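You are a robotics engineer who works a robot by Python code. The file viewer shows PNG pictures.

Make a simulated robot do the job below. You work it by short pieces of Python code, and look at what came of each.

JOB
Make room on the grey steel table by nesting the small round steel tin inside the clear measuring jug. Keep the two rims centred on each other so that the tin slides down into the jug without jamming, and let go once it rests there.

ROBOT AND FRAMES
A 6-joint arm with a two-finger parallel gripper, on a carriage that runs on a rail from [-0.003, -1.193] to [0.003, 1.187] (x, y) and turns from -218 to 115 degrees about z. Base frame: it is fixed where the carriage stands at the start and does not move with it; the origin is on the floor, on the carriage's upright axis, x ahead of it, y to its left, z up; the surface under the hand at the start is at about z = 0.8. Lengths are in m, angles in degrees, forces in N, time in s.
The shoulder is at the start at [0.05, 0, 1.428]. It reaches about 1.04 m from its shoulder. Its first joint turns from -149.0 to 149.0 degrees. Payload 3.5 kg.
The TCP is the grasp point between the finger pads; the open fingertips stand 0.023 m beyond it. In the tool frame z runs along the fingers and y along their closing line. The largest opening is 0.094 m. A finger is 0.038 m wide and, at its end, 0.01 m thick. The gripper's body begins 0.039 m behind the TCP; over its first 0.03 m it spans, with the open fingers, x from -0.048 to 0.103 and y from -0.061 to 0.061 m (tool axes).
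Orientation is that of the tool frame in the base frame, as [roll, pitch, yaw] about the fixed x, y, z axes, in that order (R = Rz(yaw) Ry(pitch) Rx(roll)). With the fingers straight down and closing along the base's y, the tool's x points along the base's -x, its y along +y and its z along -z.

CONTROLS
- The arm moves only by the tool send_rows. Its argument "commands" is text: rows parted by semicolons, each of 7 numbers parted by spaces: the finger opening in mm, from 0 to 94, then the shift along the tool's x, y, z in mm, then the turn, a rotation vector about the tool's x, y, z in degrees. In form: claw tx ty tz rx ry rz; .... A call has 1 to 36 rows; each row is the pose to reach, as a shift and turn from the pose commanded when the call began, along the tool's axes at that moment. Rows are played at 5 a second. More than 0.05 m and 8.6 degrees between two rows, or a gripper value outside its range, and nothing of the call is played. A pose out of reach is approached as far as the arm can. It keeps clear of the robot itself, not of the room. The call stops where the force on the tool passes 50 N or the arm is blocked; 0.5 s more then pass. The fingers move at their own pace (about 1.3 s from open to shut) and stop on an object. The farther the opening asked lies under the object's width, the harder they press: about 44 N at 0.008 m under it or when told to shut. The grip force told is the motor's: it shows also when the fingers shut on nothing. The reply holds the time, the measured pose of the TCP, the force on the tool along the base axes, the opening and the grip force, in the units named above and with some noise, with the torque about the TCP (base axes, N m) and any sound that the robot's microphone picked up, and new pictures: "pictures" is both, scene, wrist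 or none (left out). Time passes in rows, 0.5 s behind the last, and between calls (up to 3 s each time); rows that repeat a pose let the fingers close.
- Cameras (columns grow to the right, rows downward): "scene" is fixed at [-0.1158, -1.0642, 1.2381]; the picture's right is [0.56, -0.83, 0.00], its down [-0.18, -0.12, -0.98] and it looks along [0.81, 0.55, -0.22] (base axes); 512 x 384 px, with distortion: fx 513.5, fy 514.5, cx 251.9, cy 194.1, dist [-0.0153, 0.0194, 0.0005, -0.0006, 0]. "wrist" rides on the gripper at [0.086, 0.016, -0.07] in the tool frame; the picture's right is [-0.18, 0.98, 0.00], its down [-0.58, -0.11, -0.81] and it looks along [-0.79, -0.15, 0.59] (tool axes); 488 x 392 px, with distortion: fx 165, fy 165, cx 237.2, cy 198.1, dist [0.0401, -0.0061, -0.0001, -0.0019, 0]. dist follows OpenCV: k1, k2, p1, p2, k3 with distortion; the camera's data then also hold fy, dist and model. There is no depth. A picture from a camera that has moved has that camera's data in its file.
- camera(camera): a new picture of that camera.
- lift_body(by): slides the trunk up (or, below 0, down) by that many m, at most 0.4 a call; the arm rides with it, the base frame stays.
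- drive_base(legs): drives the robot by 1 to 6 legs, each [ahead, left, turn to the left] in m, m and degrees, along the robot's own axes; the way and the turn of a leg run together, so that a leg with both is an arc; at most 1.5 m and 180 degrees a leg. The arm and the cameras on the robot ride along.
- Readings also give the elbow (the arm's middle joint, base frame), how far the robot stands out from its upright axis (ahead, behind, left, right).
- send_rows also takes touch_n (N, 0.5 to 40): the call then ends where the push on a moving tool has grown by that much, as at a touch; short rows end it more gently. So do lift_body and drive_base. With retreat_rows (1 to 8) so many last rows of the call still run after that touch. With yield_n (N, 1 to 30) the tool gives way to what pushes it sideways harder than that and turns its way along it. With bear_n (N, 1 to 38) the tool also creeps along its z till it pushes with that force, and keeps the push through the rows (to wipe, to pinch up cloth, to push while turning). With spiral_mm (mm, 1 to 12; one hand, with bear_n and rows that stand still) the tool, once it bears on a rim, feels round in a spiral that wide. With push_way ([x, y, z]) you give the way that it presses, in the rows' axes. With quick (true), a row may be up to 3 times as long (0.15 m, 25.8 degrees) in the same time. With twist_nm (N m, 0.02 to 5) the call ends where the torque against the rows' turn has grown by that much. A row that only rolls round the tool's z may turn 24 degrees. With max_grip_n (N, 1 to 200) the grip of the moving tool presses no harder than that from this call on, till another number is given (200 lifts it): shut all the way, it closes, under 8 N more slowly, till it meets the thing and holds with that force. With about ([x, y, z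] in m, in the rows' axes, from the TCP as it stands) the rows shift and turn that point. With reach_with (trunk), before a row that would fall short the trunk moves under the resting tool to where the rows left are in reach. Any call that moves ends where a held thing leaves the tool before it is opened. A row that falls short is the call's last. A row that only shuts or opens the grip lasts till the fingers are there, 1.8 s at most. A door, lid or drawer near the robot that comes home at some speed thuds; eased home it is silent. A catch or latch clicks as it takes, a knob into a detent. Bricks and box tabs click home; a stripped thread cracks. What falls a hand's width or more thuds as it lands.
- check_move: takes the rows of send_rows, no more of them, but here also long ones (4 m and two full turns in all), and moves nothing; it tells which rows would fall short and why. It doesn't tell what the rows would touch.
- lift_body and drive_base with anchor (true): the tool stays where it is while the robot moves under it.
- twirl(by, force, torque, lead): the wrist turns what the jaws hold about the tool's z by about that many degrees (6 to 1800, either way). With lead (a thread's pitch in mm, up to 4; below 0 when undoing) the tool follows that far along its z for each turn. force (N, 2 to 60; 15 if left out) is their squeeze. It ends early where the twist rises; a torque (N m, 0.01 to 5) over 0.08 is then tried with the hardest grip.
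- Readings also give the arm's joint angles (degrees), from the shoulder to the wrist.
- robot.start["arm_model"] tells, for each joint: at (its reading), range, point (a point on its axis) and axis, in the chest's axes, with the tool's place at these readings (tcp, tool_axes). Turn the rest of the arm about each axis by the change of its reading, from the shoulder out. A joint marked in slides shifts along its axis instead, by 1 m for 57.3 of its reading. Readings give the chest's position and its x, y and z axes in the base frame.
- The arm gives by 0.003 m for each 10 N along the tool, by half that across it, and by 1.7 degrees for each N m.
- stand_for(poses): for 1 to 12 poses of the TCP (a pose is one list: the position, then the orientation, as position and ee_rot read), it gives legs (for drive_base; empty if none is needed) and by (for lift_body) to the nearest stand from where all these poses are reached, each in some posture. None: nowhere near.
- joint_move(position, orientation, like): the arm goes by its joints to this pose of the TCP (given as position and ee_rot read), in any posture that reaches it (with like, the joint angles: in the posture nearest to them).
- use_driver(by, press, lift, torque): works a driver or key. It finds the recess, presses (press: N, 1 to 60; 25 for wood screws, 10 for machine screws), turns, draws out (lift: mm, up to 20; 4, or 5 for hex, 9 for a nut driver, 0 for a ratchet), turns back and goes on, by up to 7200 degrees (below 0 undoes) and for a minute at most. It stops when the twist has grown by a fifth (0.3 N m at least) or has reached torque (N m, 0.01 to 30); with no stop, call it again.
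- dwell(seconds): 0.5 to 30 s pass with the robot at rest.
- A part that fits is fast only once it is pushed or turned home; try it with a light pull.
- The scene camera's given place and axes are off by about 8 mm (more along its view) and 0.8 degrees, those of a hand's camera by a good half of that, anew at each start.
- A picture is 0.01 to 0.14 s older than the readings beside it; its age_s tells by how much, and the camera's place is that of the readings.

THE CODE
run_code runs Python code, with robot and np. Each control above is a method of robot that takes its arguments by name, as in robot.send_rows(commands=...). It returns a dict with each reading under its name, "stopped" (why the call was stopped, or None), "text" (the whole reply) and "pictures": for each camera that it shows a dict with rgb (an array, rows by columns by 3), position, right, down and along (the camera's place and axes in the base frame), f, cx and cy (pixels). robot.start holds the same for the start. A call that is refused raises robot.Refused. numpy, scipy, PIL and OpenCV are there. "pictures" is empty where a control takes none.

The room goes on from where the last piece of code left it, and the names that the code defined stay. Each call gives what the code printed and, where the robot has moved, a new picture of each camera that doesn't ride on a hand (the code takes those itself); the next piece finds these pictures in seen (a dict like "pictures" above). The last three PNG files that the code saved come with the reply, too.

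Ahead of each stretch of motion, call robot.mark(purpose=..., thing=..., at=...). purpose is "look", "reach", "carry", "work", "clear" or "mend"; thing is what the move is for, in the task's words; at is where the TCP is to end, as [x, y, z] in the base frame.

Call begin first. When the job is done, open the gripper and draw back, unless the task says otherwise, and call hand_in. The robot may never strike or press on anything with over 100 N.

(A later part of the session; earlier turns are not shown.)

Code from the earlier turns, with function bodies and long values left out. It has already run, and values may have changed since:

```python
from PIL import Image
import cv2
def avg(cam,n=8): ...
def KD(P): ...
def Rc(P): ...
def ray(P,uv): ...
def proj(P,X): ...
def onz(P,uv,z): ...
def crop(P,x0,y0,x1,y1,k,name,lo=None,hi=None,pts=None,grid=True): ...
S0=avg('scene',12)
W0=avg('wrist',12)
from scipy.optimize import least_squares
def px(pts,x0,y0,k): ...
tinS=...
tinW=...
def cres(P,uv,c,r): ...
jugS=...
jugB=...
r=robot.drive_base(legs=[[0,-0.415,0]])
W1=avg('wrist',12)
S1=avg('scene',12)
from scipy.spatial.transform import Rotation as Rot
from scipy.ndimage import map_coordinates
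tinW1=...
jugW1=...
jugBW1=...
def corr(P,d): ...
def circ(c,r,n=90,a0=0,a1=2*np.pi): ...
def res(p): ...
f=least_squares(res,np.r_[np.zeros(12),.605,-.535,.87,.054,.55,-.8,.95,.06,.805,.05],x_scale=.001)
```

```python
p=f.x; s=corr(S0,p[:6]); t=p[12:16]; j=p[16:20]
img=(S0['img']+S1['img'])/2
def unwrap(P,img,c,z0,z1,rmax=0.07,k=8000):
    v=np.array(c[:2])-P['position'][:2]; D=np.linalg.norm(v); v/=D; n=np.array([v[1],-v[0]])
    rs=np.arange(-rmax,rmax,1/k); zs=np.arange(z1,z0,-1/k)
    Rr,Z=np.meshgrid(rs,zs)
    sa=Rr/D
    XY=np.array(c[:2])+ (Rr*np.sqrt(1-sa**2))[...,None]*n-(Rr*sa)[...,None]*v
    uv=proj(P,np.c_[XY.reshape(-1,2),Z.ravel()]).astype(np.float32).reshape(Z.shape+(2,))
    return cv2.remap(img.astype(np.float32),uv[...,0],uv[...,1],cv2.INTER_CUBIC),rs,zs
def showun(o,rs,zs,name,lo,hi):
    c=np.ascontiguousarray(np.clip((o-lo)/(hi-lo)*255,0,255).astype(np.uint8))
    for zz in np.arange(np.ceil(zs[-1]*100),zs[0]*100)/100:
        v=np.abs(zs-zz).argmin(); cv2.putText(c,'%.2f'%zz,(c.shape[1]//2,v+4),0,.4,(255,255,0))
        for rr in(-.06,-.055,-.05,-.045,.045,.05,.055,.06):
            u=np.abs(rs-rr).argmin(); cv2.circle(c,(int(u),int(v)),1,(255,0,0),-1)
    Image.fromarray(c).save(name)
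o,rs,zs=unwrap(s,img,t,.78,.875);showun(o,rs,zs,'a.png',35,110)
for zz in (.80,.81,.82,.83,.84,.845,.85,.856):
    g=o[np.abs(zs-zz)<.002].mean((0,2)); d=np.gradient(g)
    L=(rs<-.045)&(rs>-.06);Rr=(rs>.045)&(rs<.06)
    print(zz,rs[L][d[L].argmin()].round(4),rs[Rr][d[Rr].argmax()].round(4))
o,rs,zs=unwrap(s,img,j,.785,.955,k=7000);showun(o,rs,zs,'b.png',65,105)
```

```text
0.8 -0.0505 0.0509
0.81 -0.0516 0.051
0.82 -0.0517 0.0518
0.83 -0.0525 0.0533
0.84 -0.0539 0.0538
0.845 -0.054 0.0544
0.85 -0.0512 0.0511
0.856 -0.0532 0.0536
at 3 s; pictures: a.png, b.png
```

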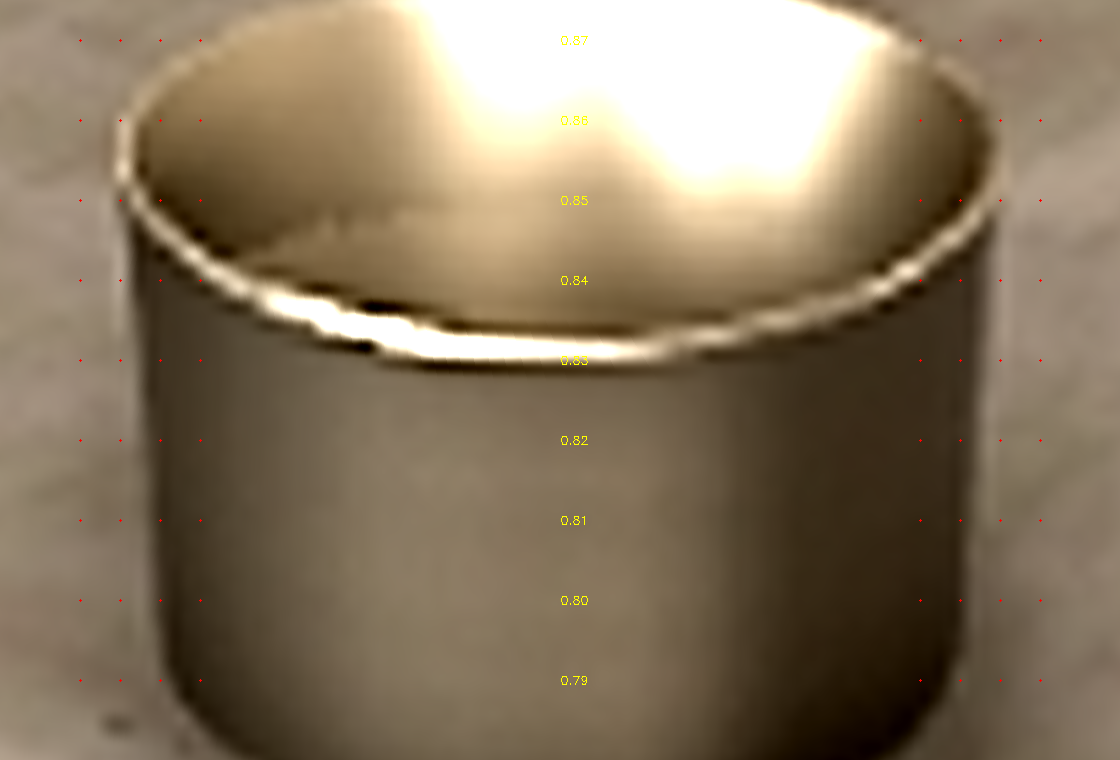

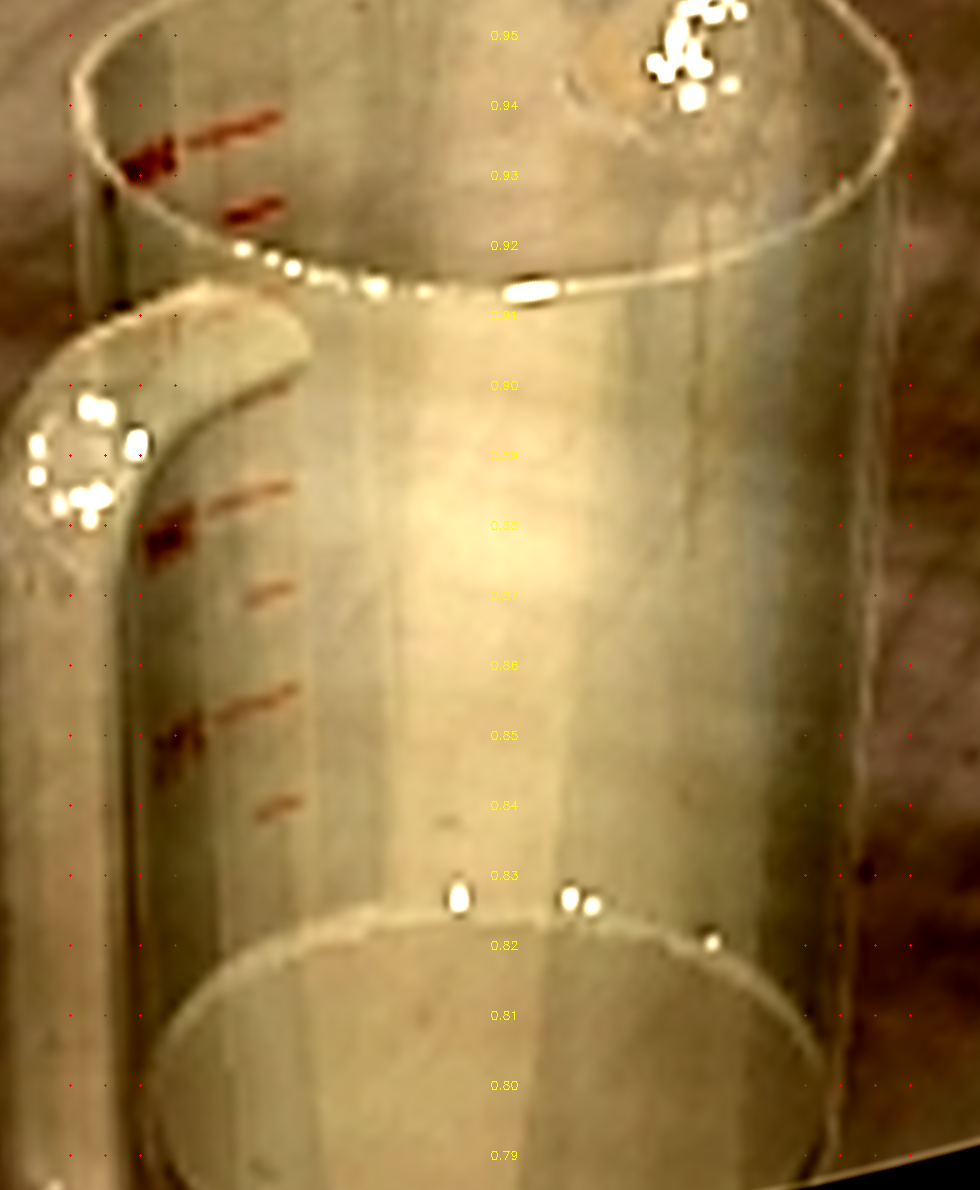

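```python
def TR(r): return np.array(r['position']),Rot.from_euler('xyz',r['ee_rot'],degrees=True).as_matrix()
r1=r; r0=robot.start
# nominal camera-in-tool, from the start reading
p0,R0=TR(r0); Ws=r0['pictures']['wrist']
print(R0.T@(Ws['position']-p0), Rc(Ws)@R0)
c=robot.camera(camera='wrist'); print([k for k in c], c['pictures']['wrist']['position'])
c=robot.camera(camera='wrist'); print(c['pictures']['wrist']['position'])
p1,R1=TR(r1); print(R1.T@(W1['position']-p1), Rc(W1)@R1)
WT=dict(W1); WT['position']=R0.T@(Ws['position']-p0); WT['right'],WT['down'],WT['along']=Rc(Ws)@R0
WT['img']=(W0['img']+W1['img'])/2
h=.04715
pts=[[x,sy*y,z] for sy in(-1,1) for x in(.019,-.019) for y,z in((h,.023),(h+.01,.023),(h+.01,.001),(h+.013,.001),(h,-.029),(h+.014,-.029),(h+.014,-.039))]
uv=proj(WT,pts)
crop(WT,90,140,200,240,11,'a.png',0,170,pts=uv)
crop(WT,290,115,400,215,11,'b.png',0,170,pts=uv)
crop(S1,165,10,265,85,13,'c.png',0,200,pts=proj(s,p1+np.array(pts)@R1.T))
```

```text
[ 0.08657822  0.0176     -0.06985121] [[-1.85000416e-01  9.82700000e-01 -7.71136431e-05]
 [-5.83005849e-01 -1.09900000e-01 -8.04983689e-01]
 [-7.91165908e-01 -1.48900000e-01  5.93181748e-01]]
['stopped', 'text', 'taken', 'pictures'] [ 0.488  -0.522   1.3256]
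[ 0.488  -0.522   1.3256]
[ 0.08592185  0.01527381 -0.07087345] [[-0.18544762  0.9826408   0.00181503]
 [-0.58023493 -0.10803094 -0.80718978]
 [-0.79302676 -0.15078488  0.59033773]]
at 3 s; pictures: a.png, b.png, c.png
```

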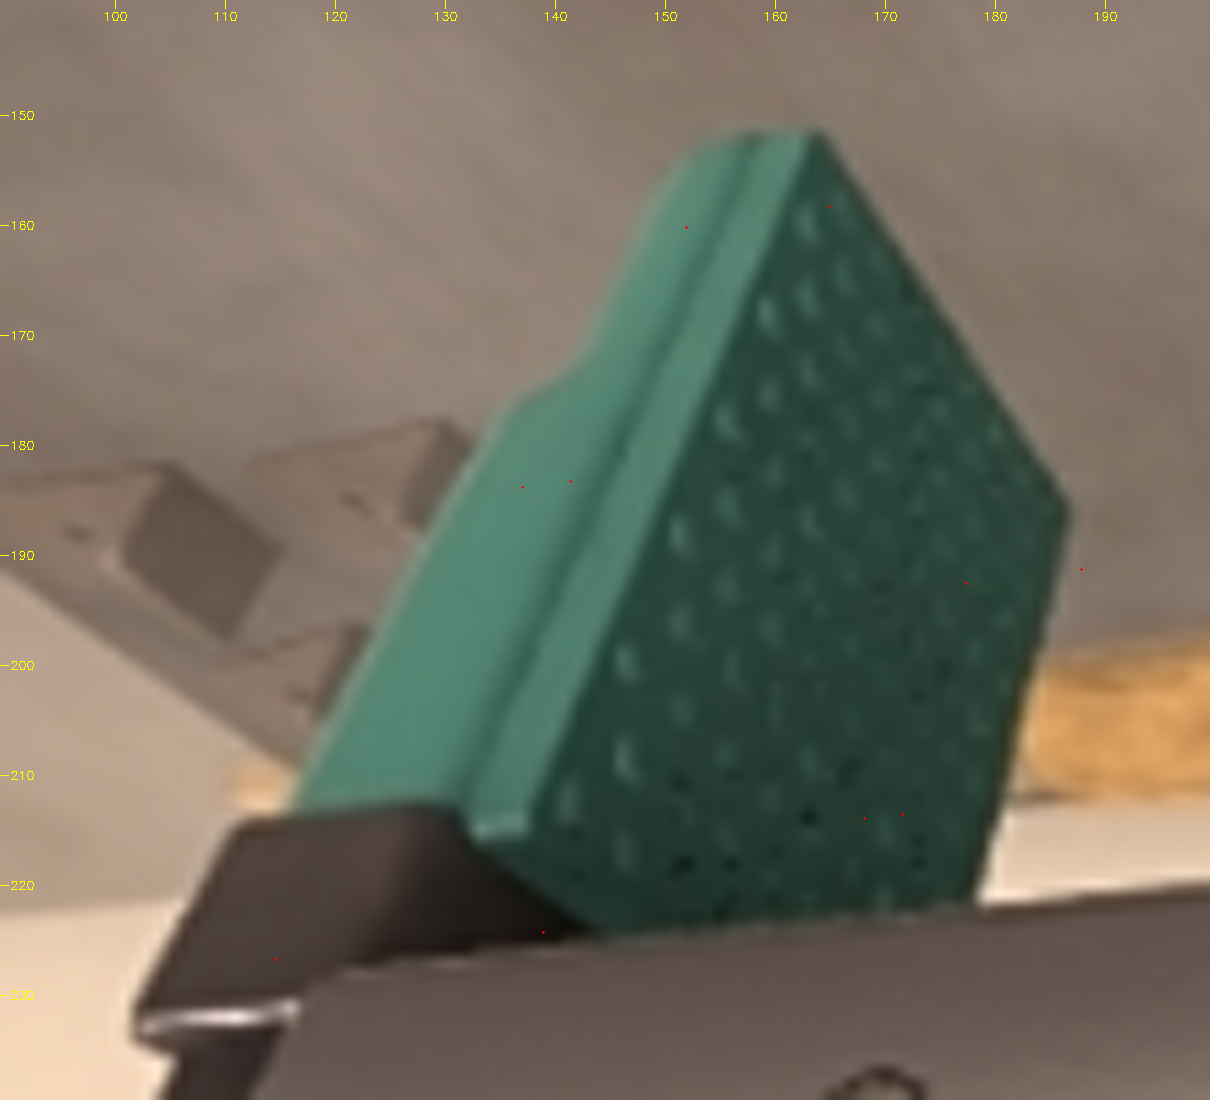

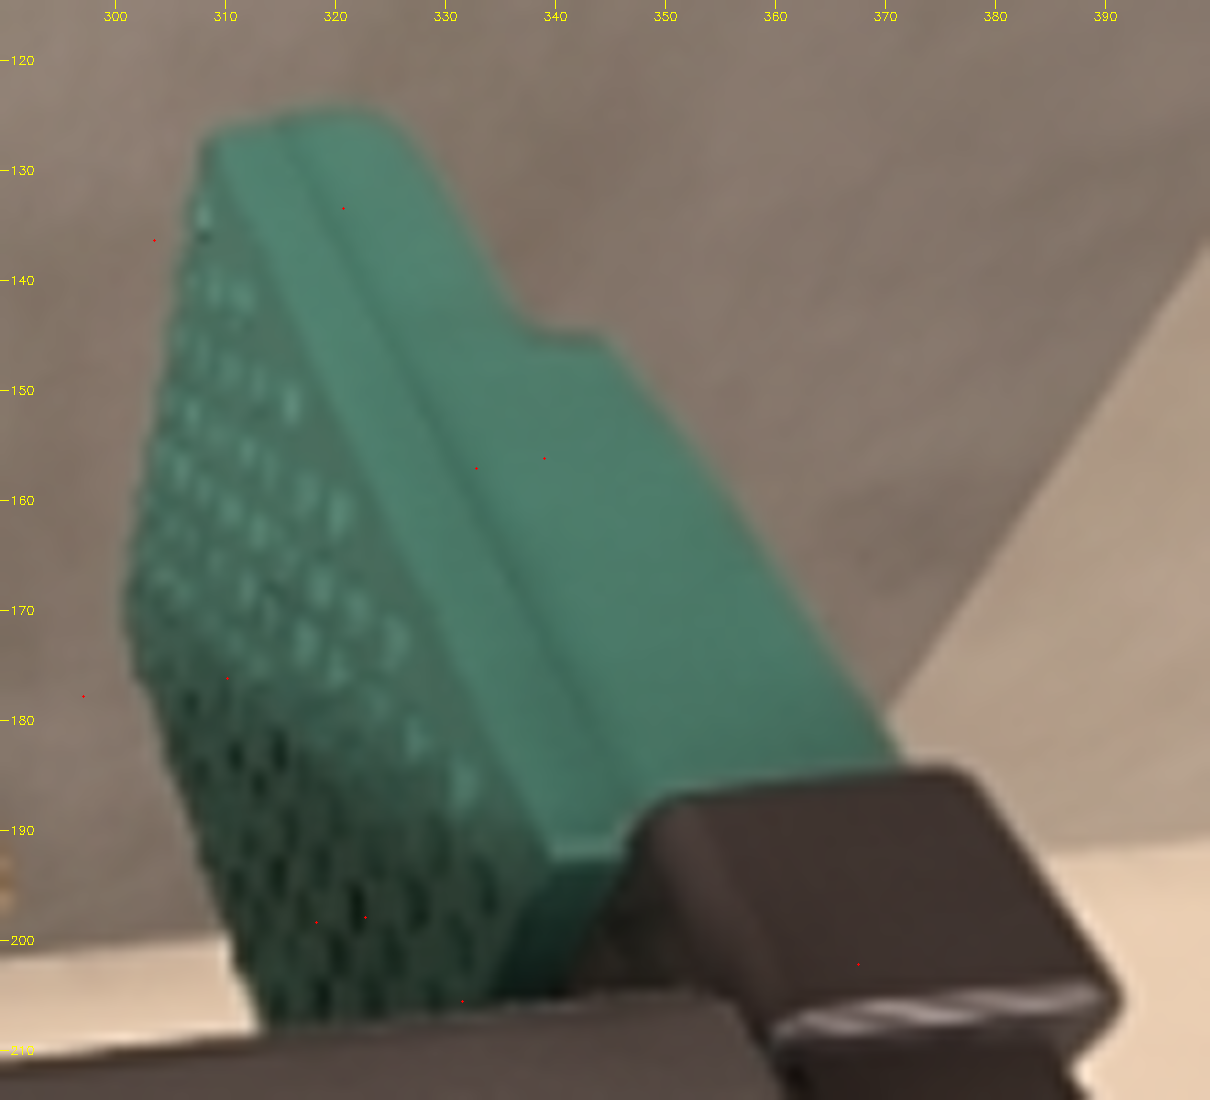

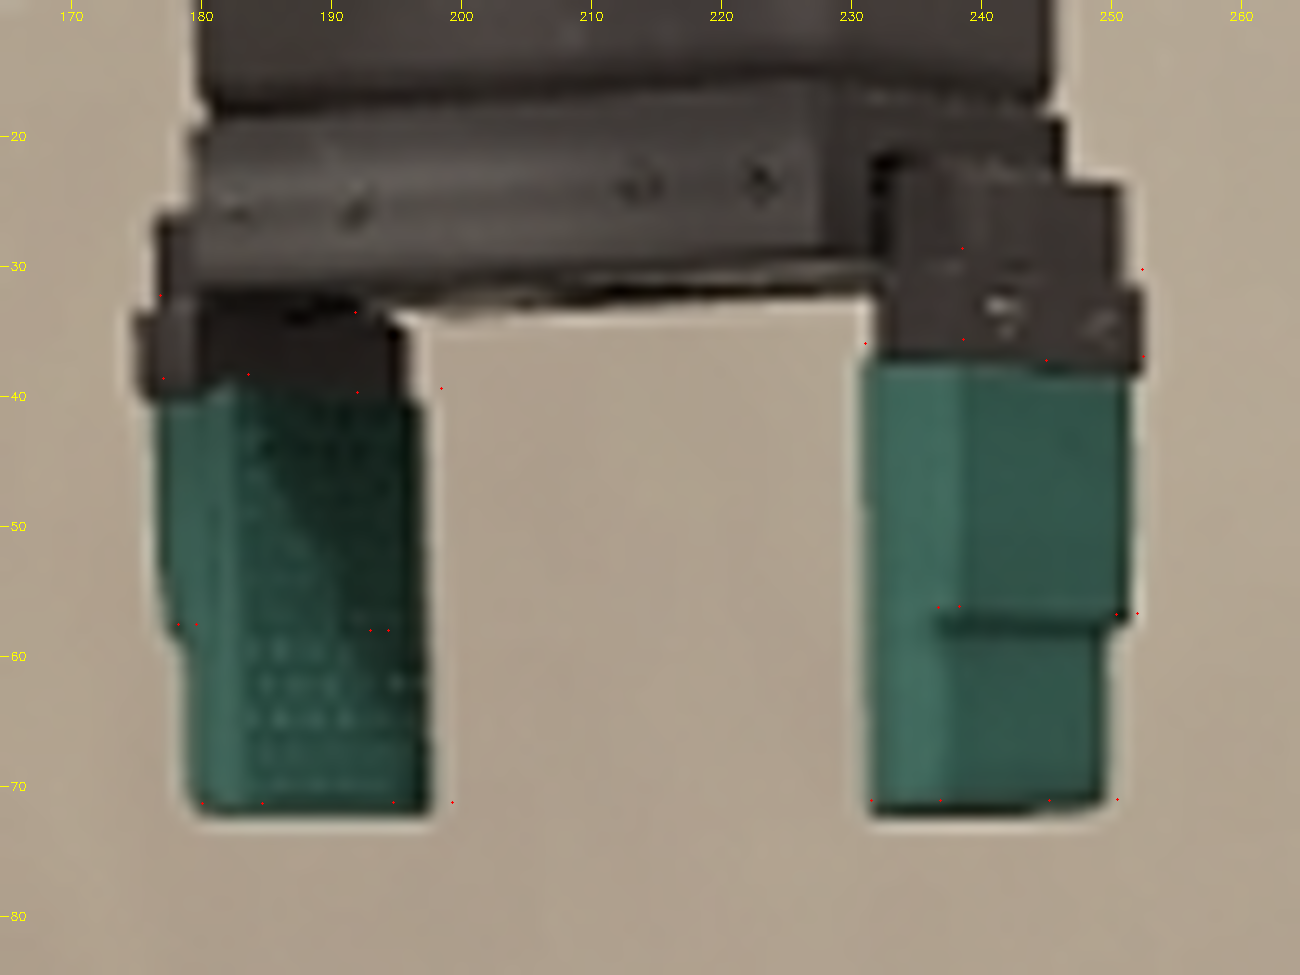

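```python
CT=np.array([.0863,.01625,-.0702]); RT=np.array([[-.1851,.9827,0],[-.5816,-.1096,-.806],[-.7921,-.1492,.5918]]);U,_,Vt=np.linalg.svd(RT);RT=U@Vt
WT['position']=CT; WT['right'],WT['down'],WT['along']=RT
def tool(W):
    R=Rc(W).T@RT; U,_,Vt=np.linalg.svd(R);R=U@Vt
    return W['position']-R@CT,R
print(tool(W0)[0],tool(W1)[0])
fw=np.r_[px([(818,128),(1073,507),(526,833)],90,140,11),px([(203,133),(122,615),(552,858)],290,115,11)]
fs1=px([(243,816),(433,816),(870,817),(942,815),(1103,813),(194,815)],165,10,13)
fs0=px([(553,876),(713,876),(936,875),(333,876)],0,0,12)
def fres(ds,dw,hw,zt,th):
    s=corr(S0,ds)
    Xw=[[hw,-h,.023],[-hw,-h,.023],[hw,-h,zt],[hw,h,.023],[-hw,h,.023],[hw,h,zt]]
    a=(proj(corr(WT,dw),Xw)-fw).ravel()
    p1,R1=tool(W1);p0,R0=tool(W0)
    X1=np.array([[hw,h,.023],[-hw,h,.023],[hw,-h,.023],[hw,-h-th,.023],[-hw,-h-th,.023],[hw,h+th,.023]])
    b=(proj(s,p1+X1@R1.T)-fs1).ravel(); c=(proj(s,p0+X1[[1,2,4,5]]@R0.T)-fs0).ravel()
    return np.r_[a,b,c]
def res2(p):
    return np.r_[res(p[:22]),fres(p[:6],p[6:12],*p[22:25])/.5,(p[22]-.019)/.0003,(p[24]-.01)/.0005]
f2=least_squares(res2,np.r_[f.x,.019,-.029,.01],x_scale=.001)
np.set_printoptions(suppress=True,linewidth=150)
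print(f2.x.round(4),f2.fun.std()); print(np.sqrt(np.diag(np.linalg.inv(f2.jac.T@f2.jac))).round(4)); print(f2.fun[-46:].round(1))
wt=corr(WT,f2.x[6:12])
def onx(P,uv,x):
    d=ray(P,uv); t=(x-P['position'][0])/d[:,0]; return P['position']+d*t[:,None]
print(onx(wt,px([(390,103),(410,135),(530,330),(605,335),(905,762),(965,768),(1122,998),(660,798)],290,115,11),.019).round(4))
print(onx(wt,px([(670,180),(585,360),(512,402),(293,808),(235,822),(135,1025)],90,140,11),.019).round(4))
```

```text
[ 0.57470611 -0.11971387  1.25599916] [ 0.57448933 -0.53785759  1.25554341]
[-0.0001  0.0029  0.0106  0.0121 -0.0169 -0.0068 -0.0003  0.0047  0.0041 -0.0072 -0.004  -0.0046  0.6119 -0.5468  0.8557  0.0544  0.5568 -0.8167
  0.9397  0.0591  0.7964  0.0481  0.0185 -0.0281  0.0102] 0.6796910638698925
[0.0018 0.0021 0.002  0.0025 0.0021 0.0018 0.0003 0.0003 0.0003 0.0022 0.0017 0.0014 0.001  0.0008 0.001  0.0002 0.001  0.0007 0.0011 0.0003 0.0016
 0.0002 0.0002 0.0004 0.0004]
[-0.   0.4  1.5  1.2 -1.7 -0.7 -0.1  1.6  1.4 -1.2 -0.7 -0.8  0.2 -0.8  0.4  0.4  0.4  0.1 -0.2 -0.6 -0.5  0.5 -0.5  0.3  1.4 -0.1  0.6 -0.3 -1.2
 -0.5 -1.5 -0.3  0.2 -0.1 -0.5  0.1  0.1 -0.  -0.1 -0.1  0.2 -0.1 -0.3  0.1 -1.5  0.3]
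[[ 0.019   0.0562  0.0216]
 [ 0.019   0.0563  0.0185]
 [ 0.019   0.0564  0.0018]
 [ 0.019   0.0592  0.0006]
 [ 0.019   0.06   -0.0258]
 [ 0.019   0.0617 -0.0264]
 [ 0.019   0.0616 -0.0366]
 [ 0.019   0.0516 -0.0261]]
[[ 0.019  -0.0555  0.0189]
 [ 0.019  -0.0556  0.0034]
 [ 0.019  -0.059   0.0007]
 [ 0.019  -0.0597 -0.0255]
 [ 0.019  -0.0625 -0.0259]
 [ 0.019  -0.062  -0.0361]]
at 3 s; pictures: none, as the robot has not moved
```

```python
def hmove(dxy,R,g,n,**kw):
    d=R.T@np.array([dxy[0],dxy[1],0.])*1000
    rows=[]
    for i in range(1,n+1):
        u=i/n; a=u*u*(3-2*u)
        rows.append('%.1f %.2f %.2f 0 0 0 0'%(g,a*d[0],a*d[1]))
    return robot.send_rows(commands='; '.join(rows),**kw)
t=f2.x[12:16]; j=f2.x[16:20]
p1,R1=tool(W1)
robot.mark(purpose='reach',thing='small round steel tin',at=[float(t[0]),float(t[1]),0.862])
r=hmove(t[:2]-p1[:2],R1,66,4);print(r['text'])
r=robot.lift_body(by=-0.36);print(r['text'])
W2=avg('wrist',12); S2=avg('scene',8); print(tool(W2))
crop(W2,0,0,488,392,3,'a.png',grid=False,pts=proj(corr(W2,f2.x[6:12]),np.r_[circ(t,t[3]),circ(j,j[3])]))
crop(S2,150,170,420,384,5,'b.png',0,180)
```

```text
clock: 4.0
position: [0.6104, -0.5468, 1.2553]
ee_rot: [179.9, 0.0, -179.7]
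ft_force: [0.6, -0.4, 0.5]
torque: [-0.03, -0.02, 0.01]
gripper_width: 0.066
gripper_force: 0.0
joint angles: [12.9, 0.0, 5.1, 5.1, 0.0, -90.0, -12.9]
elbow: [0.5139, -0.5247, 1.4266]
joints allow a turn about the tool's z of: [180.0, -160.0]
trunk travel left (down, up): [-0.953, 0.017]
robot x, y, heading: [-0.0, -0.4209, 0.4]
stands out: [0.66, 0.219, 1.818, 0.984]
chest position: [-0.0018, -0.4215, 1.4278]
chest axes: [[1.0, 0.0048, 0.0001], [-0.0048, 1.0, 0.0], [-0.0001, 0.0, 1.0]]
clock: 8.4
position: [0.61, -0.5465, 0.8965]
ee_rot: [179.9, 0.0, -179.7]
ft_force: [1.0, -0.4, -0.2]
torque: [0.03, 0.01, -0.01]
gripper_width: 0.066
gripper_force: 0.0
joint angles: [12.9, 0.0, 5.0, 5.0, 0.0, -90.0, -12.9]
elbow: [0.515, -0.5255, 1.07]
trunk travel left (down, up): [-0.593, 0.377]
robot x, y, heading: [-0.0, -0.4209, 0.4]
stands out: [0.659, 0.218, 1.818, 0.984]
chest position: [-0.001, -0.4199, 1.0678]
chest axes: [[1.0, 0.0048, 0.0], [-0.0048, 1.0, 0.0], [0.0, 0.0, 1.0]]
(array([ 0.61231389, -0.54870401,  0.8955153 ]), array([[-0.9999772 , -0.00662438, -0.00130756],
       [-0.00662203,  0.99997647, -0.00179309],
       [ 0.0013194 , -0.00178439, -0.99999754]]))
at 8 s; pictures: scene, a.png, b.png
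```

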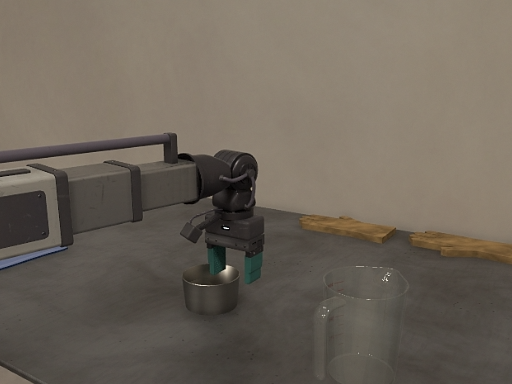

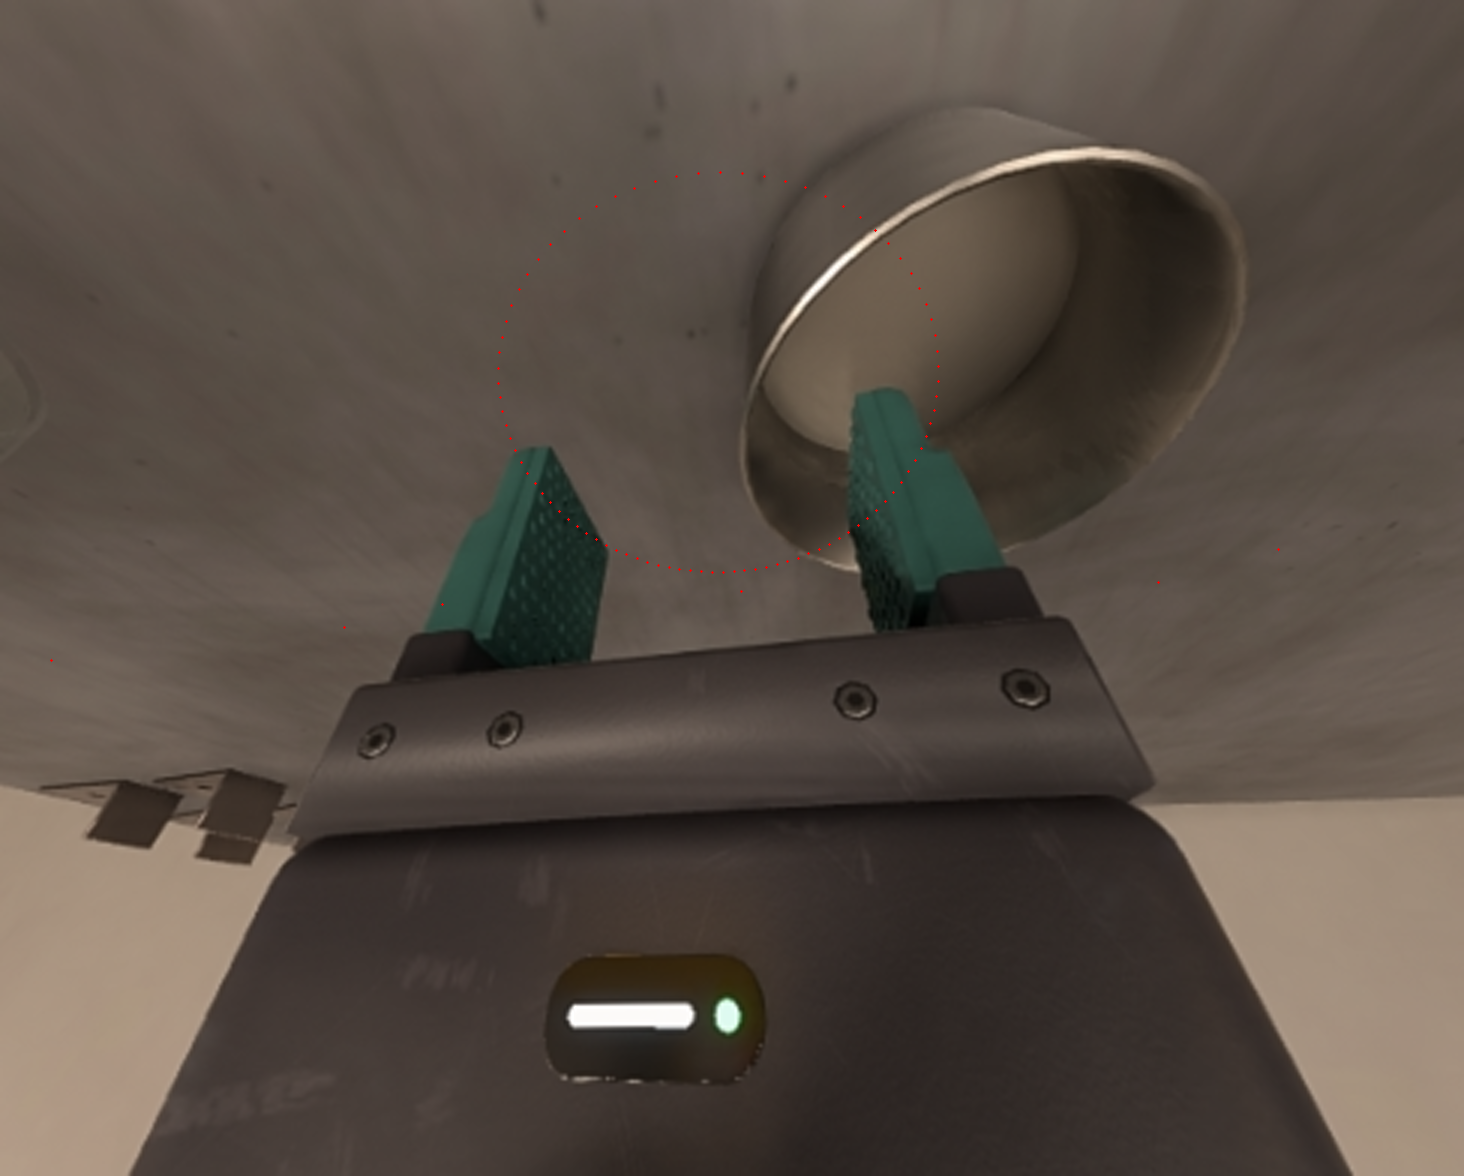

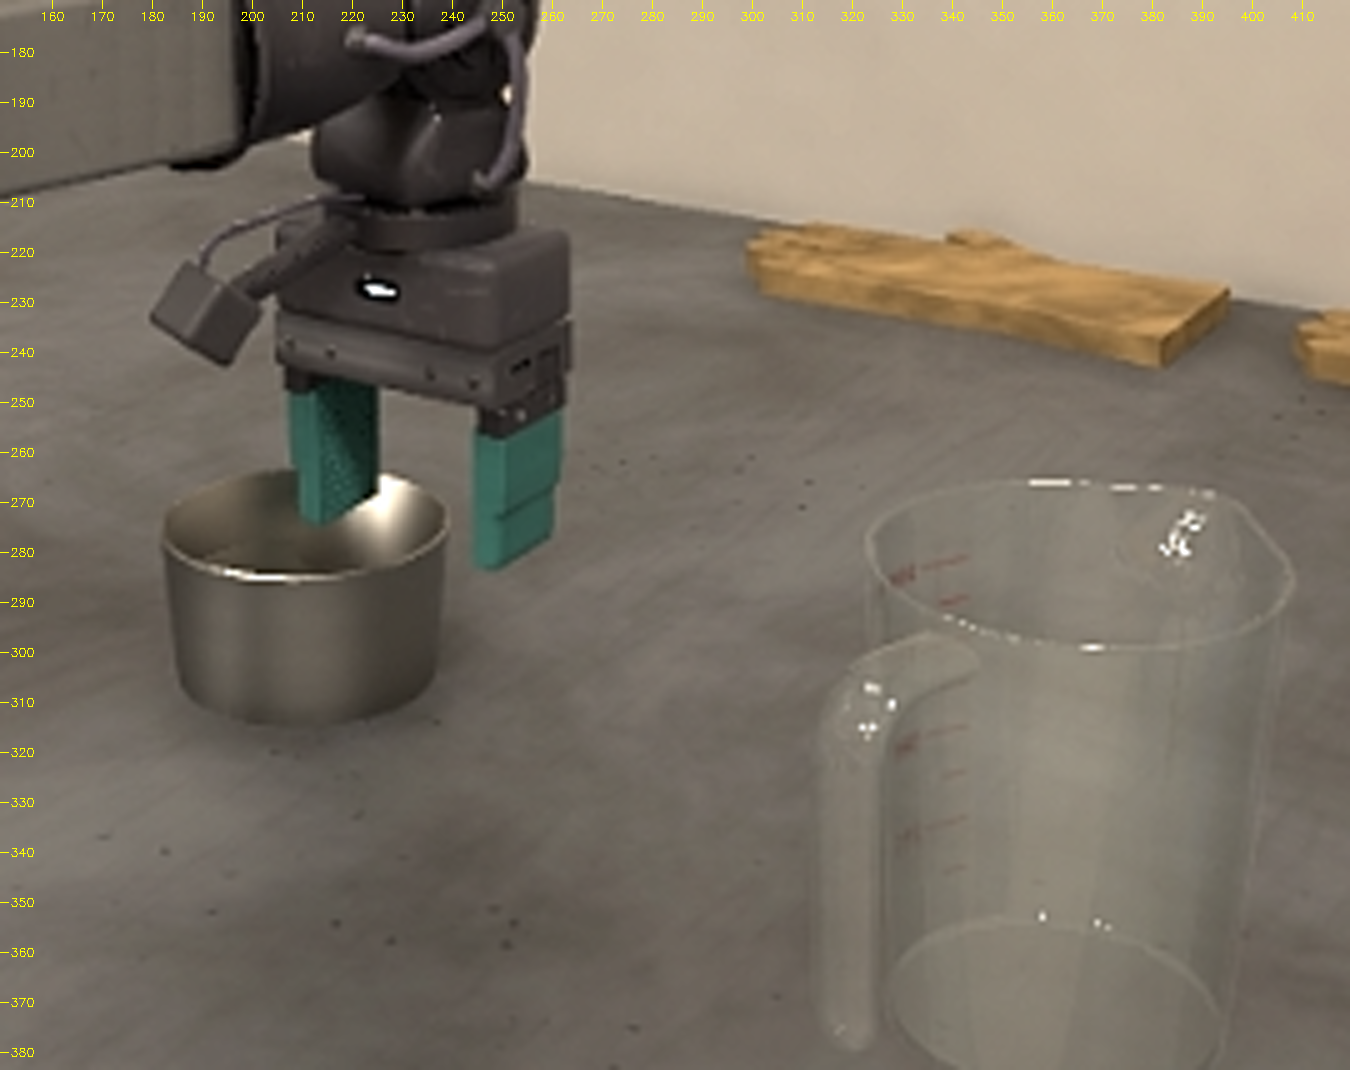

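```python
def ridge(P,c,r,angs,half=3.,minc=6,sign=1):
    g=P['img'].mean(2); out=[]
    for a in angs:
        q=proj(P,[[c[0]+r*np.cos(a+e),c[1]+r*np.sin(a+e),c[2]] for e in(0,.01)])
        tt=q[1]-q[0];tt/=np.linalg.norm(tt);n=np.array([-tt[1],tt[0]])
        ss=np.arange(-half,half+.01,.1)
        pr=np.mean([map_coordinates(g,(q[0]+k*tt+ss[:,None]*n)[:,::-1].T,order=3,mode='nearest') for k in(-1,0,1)],0)*sign
        i=pr.argmax()
        if 2<i<len(ss)-3 and pr[i]-max(pr[:i].min(),pr[i:].min())>minc: out.append(q[0]+ss[i]*n)
    return np.array(out)
W2b=avg('wrist',12); S2b=avg('scene',8)
print(np.abs(W2b['img']-W2['img']).max(), W2b['position'],W2['position'])
w2=corr(W2,f2.x[6:12]); s2=corr(S2,f2.x[:6])
u=px([(745,440),(765,360),(820,283),(900,218),(1000,170),(1090,153),(1170,168),(1225,215),(1243,280),(1220,360),(760,515),(820,560)],0,0,3)
g=least_squares(lambda p:cres(w2,u,p[:3],.0544),[.62,-.48,.856],x_scale=.001);print(g.x,g.fun.std())
tinW2=ridge(w2,g.x,.0544,np.linspace(0,2*np.pi,60,endpoint=False),half=4)
tinW2=tinW2[~((tinW2[:,0]>280)&(tinW2[:,0]<340)&(tinW2[:,1]>150))]
tinS2=ridge(s2,g.x,.0544,np.linspace(0,2*np.pi,40,endpoint=False),half=2.5,minc=4)
tinS2=tinS2[~((tinS2[:,0]>200)&(tinS2[:,0]<236)&(tinS2[:,1]<275))]
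crop(W2,230,20,430,200,6,'a.png',pts=tinW2)
crop(S2,170,240,270,325,12,'b.png',0,200,pts=tinS2)
def res3(p):
    t2=[p[25],p[26],p[14]]
    w=corr(W2,p[6:12]); w['position']=w['position']+p[27:30]
    return np.r_[res2(p[:25]),cres(w,tinW2,t2,p[15])/.6,cres(corr(S2,p[:6]),tinS2,t2,p[15])/.5,p[27:30]/.001]
f3=least_squares(res3,np.r_[f2.x,g.x[:2],0,0,0],x_scale=.001)
print(f3.x.round(4),f3.fun.std()); print(np.sqrt(np.diag(np.linalg.inv(f3.jac.T@f3.jac))).round(4))
```

```text
2.083333333333343 [ 0.526  -0.5329  0.9658] [ 0.526  -0.5329  0.9658]
[ 0.62065407 -0.48672587  0.85764478] 0.3587532232997442
[ 0.0009  0.0032  0.0118  0.0113 -0.0159 -0.0057 -0.0001  0.0047  0.0041 -0.0077 -0.0019 -0.0031  0.6112 -0.5476  0.857   0.0544  0.5562 -0.8171
  0.9408  0.059   0.798   0.048   0.0185 -0.0281  0.0102  0.6211 -0.4863  0.0005  0.0007 -0.0009] 0.6465084206376579
[0.0017 0.002  0.0017 0.0022 0.0019 0.0014 0.0002 0.0003 0.0003 0.0019 0.0013 0.0011 0.0008 0.0006 0.0008 0.0002 0.0009 0.0006 0.0009 0.0003 0.0013
 0.0002 0.0002 0.0003 0.0004 0.0008 0.0007 0.0007 0.0007 0.0007]
at 8 s; pictures: a.png, b.png
```

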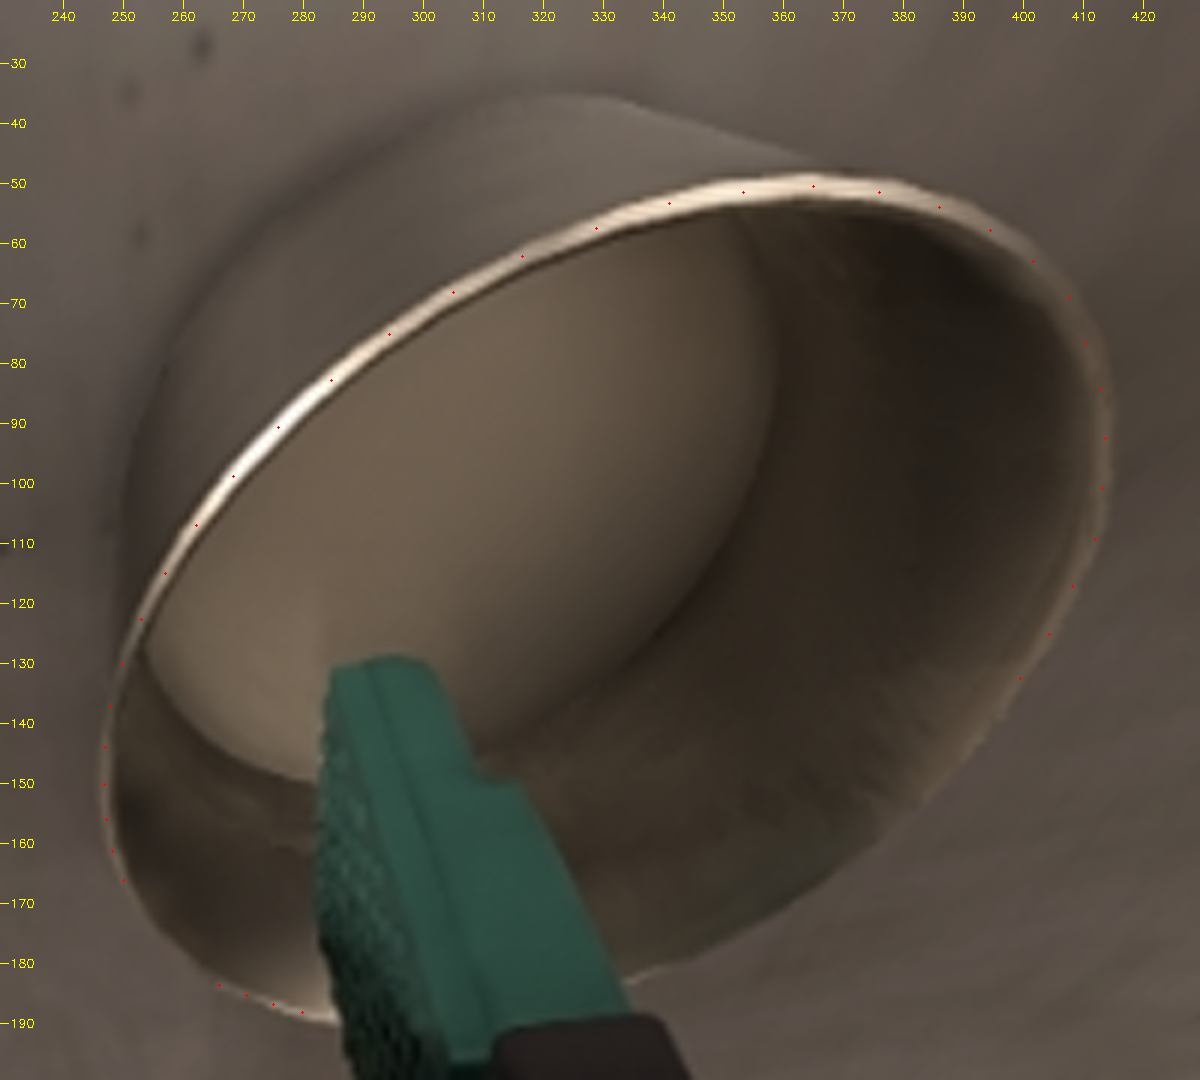

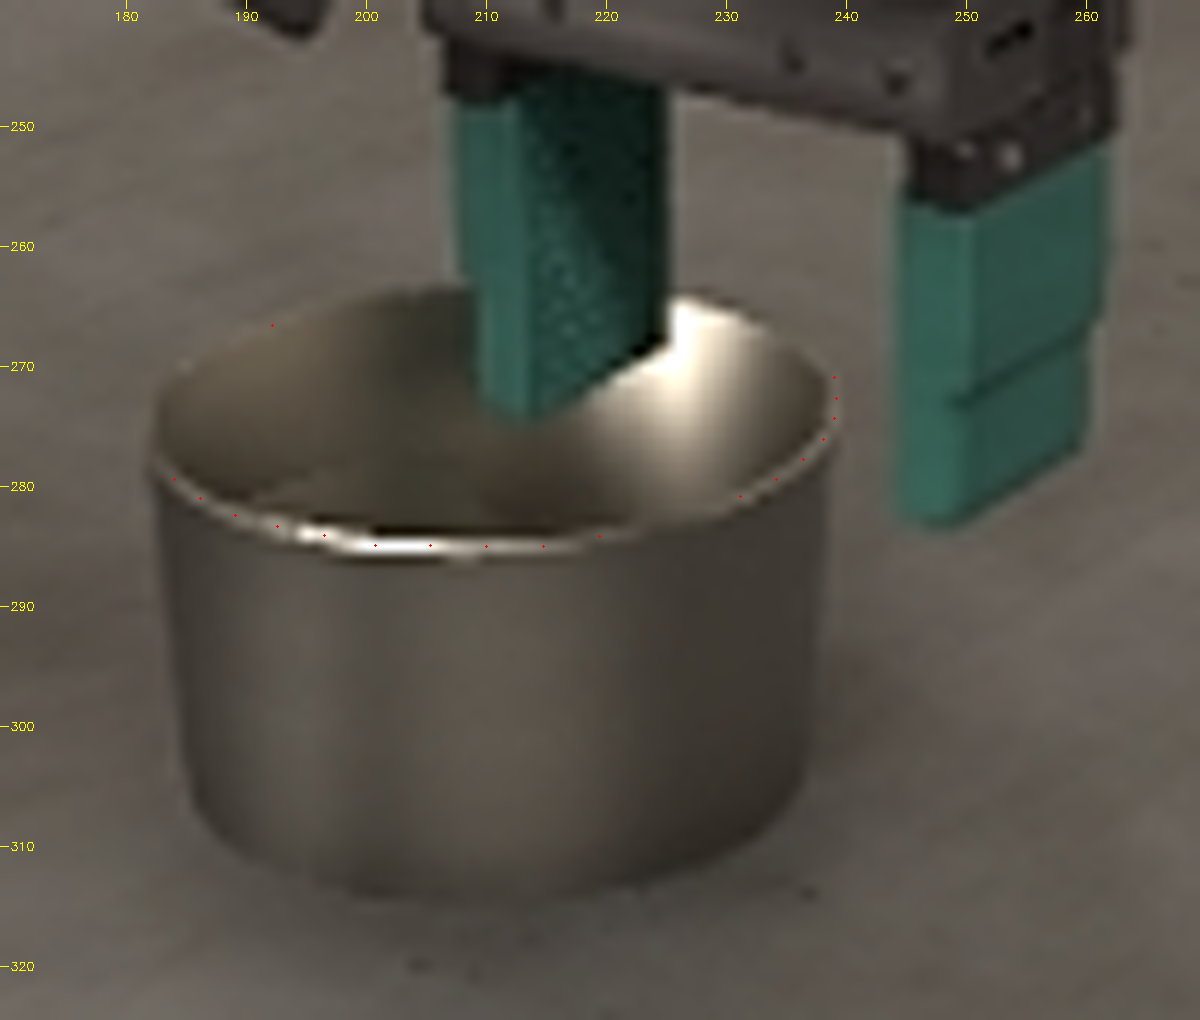

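```python
P=f3.x; DS=P[:6]; DW=P[6:12]; t=np.array([P[25],P[26],P[14],P[15]]); j=P[16:20].copy()
p2,R2=tool(W2); p2=p2+P[27:30]
robot.mark(purpose='reach',thing='small round steel tin',at=[float(t[0]),float(t[1]),0.862])
r=hmove(t[:2]-p2[:2],R2,66,5);print(r['text'])
W3=avg('wrist',12); S3=avg('scene',8); print(tool(W3))
def intool(W):
    Q=corr(WT,DW); Q['img']=W['img']; return Q
def green(W):
    im=W['img']; m=((im[...,1]>im[...,0]*1.25)).astype(np.uint8); return cv2.dilate(m,np.ones((9,9),np.uint8))
def tin_in_tool(W,c0,name='a.png',half=4):
    Q=intool(W); m=green(W); c=np.array(c0,float)
    for it in range(2):
        u=ridge(Q,c,.0544,np.linspace(0,2*np.pi,90,endpoint=False),half=half,minc=4)
        u=u[m[u[:,1].round().astype(int),u[:,0].round().astype(int)]==0]
        g=least_squares(lambda p:cres(Q,u,p[:3],.0544),c+1e-5,x_scale=.001,loss='soft_l1',f_scale=.5); c=g.x
    crop(Q,110,20,370,240,5,name,0,200,pts=u)
    return c,g.fun.std(),len(u)
print(tin_in_tool(W3,[0,0,.0376]))
crop(S3,160,210,270,325,10,'b.png',0,200)
```

```text
clock: 9.7
position: [0.6193, -0.4842, 0.8959]
ee_rot: [-180.0, 0.0, -179.7]
ft_force: [0.4, 0.7, -0.1]
torque: [-0.04, -0.01, 0.02]
gripper_width: 0.066
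gripper_force: 0.0
joint angles: [6.7, 0.0, 5.0, 5.0, -0.1, -90.0, -6.7]
elbow: [0.5164, -0.4731, 1.0688]
joints allow a turn about the tool's z of: [170.0, -160.0]
trunk travel left (down, up): [-0.593, 0.377]
robot x, y, heading: [-0.0, -0.4209, 0.4]
stands out: [0.667, 0.219, 1.818, 0.984]
chest position: [-0.001, -0.4198, 1.068]
chest axes: [[1.0, 0.0047, 0.0], [-0.0047, 1.0, -0.0001], [0.0, 0.0001, 1.0]]
(array([ 0.61809372, -0.48548623,  0.89583202]), array([[-0.99998548, -0.00538827,  0.00010565],
       [-0.00538842,  0.99998444, -0.00144588],
       [-0.00009786, -0.00144643, -0.99999895]]))
(array([-0.00547471,  0.02646965,  0.0387425 ]), np.float64(0.3331059578082549), 39)
at 10 s; pictures: scene, a.png, b.png
```

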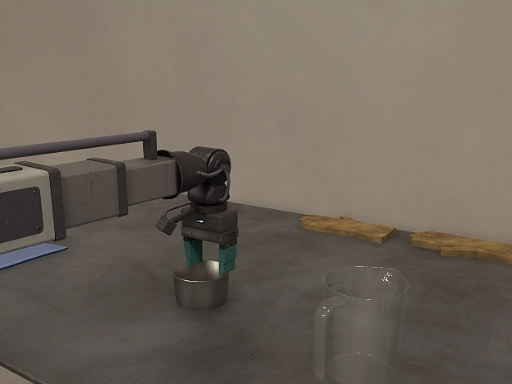

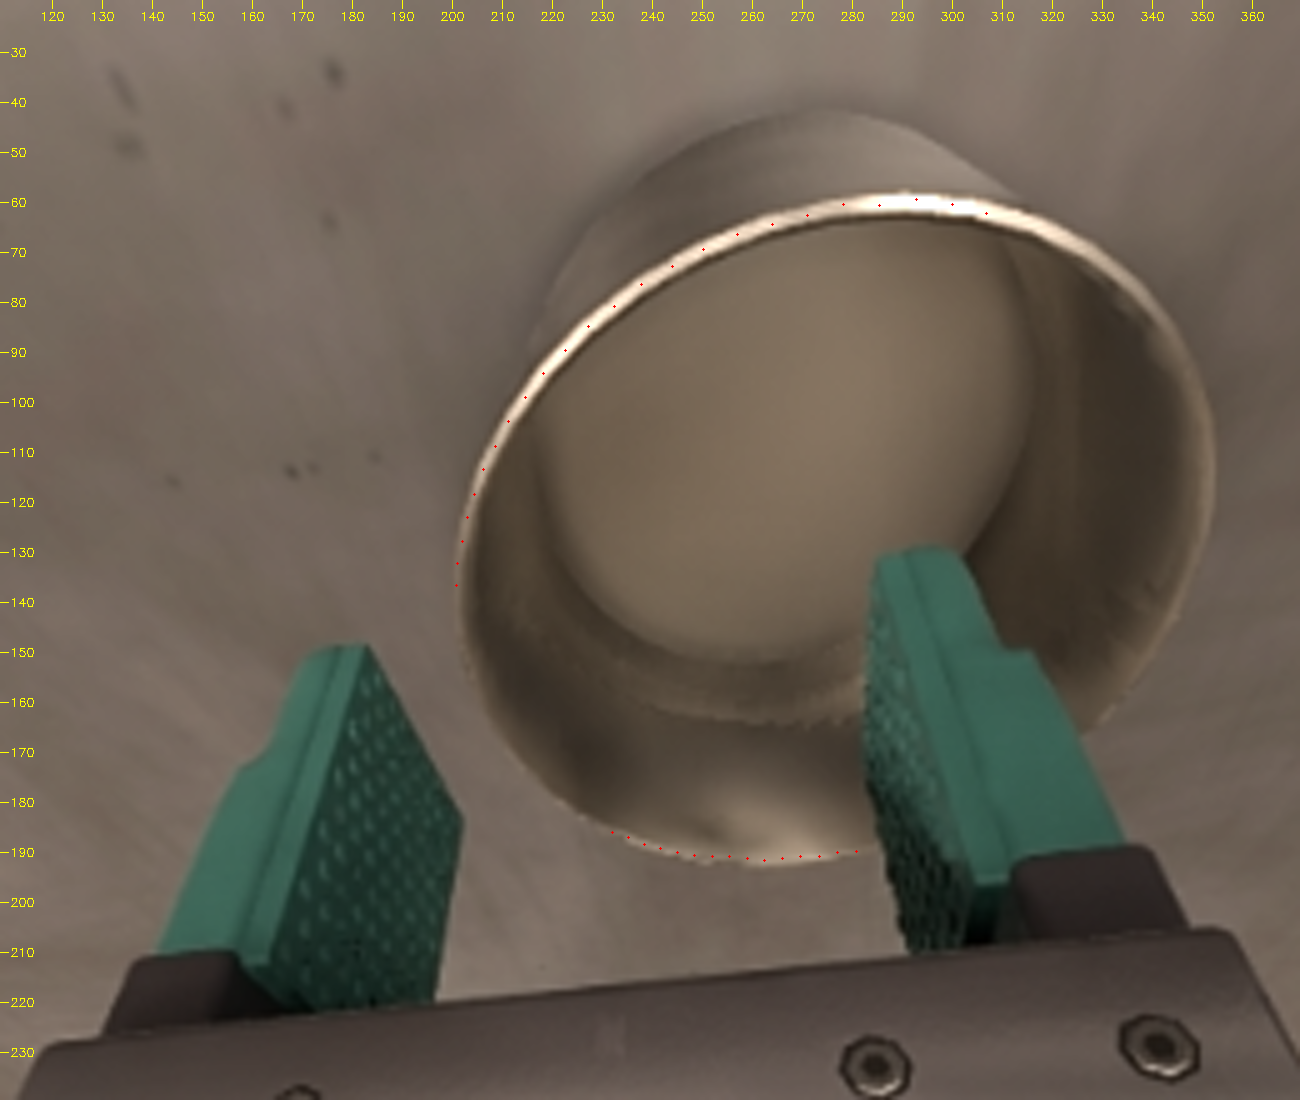

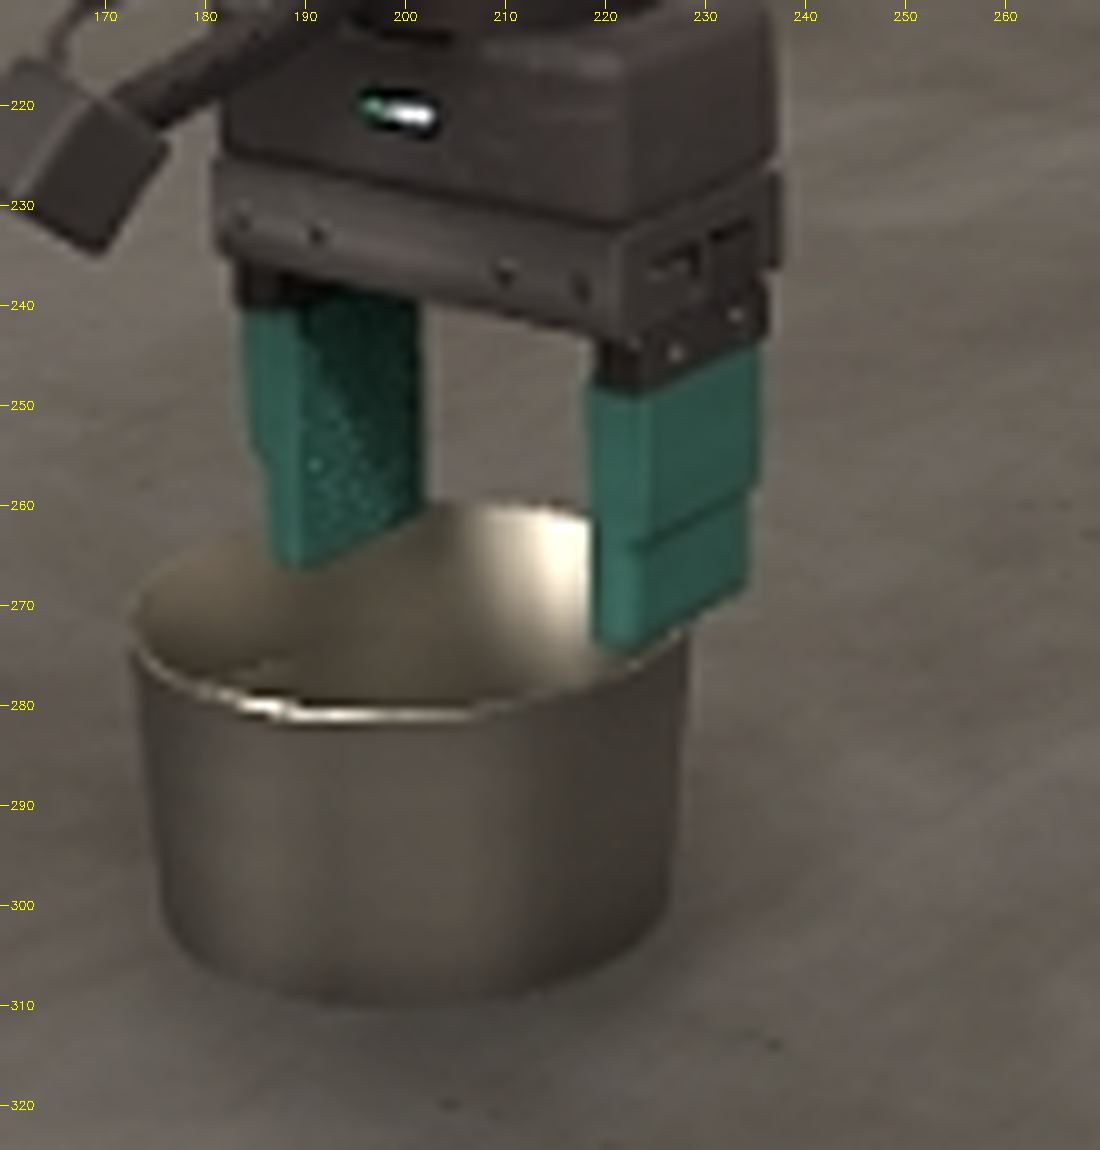

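```python
print(tin_in_tool(W3,[-.0055,.0265,.0387]))
r=robot.dwell(seconds=1.0);print(r['text'])
W4=avg('wrist',12); S4=avg('scene',8); print(tool(W4)[0])
print(np.abs(W4['img']-W3['img']).max())
print(tin_in_tool(W4,[-.0055,.0265,.0387]))
```

```text
(array([-0.00513118,  0.02677641,  0.0378316 ]), np.float64(0.40112252638443746), 61)
clock: 10.7
position: [0.6193, -0.4847, 0.8959]
ee_rot: [179.9, 0.0, -179.7]
ft_force: [0.1, -0.8, -0.2]
mean force: [0.24, -0.11, 0.05]
torque: [-0.01, 0.01, 0.03]
gripper_width: 0.066
gripper_force: 0.2
joint angles: [6.8, 0.0, 5.0, 5.0, 0.0, -90.0, -6.8]
elbow: [0.5196, -0.4739, 1.0687]
trunk travel left (down, up): [-0.593, 0.377]
robot x, y, heading: [-0.0, -0.4209, 0.4]
stands out: [0.667, 0.219, 1.818, 0.984]
chest position: [-0.001, -0.4199, 1.068]
chest axes: [[1.0, 0.0048, 0.0], [-0.0048, 1.0, 0.0], [0.0, 0.0, 1.0]]
[ 0.61903641 -0.48526381  0.89583394]
90.00000000000001
(array([-0.00514313,  0.02725151,  0.03783845]), np.float64(0.41339008135572847), 64)
at 11 s; pictures: scene, a.png
```

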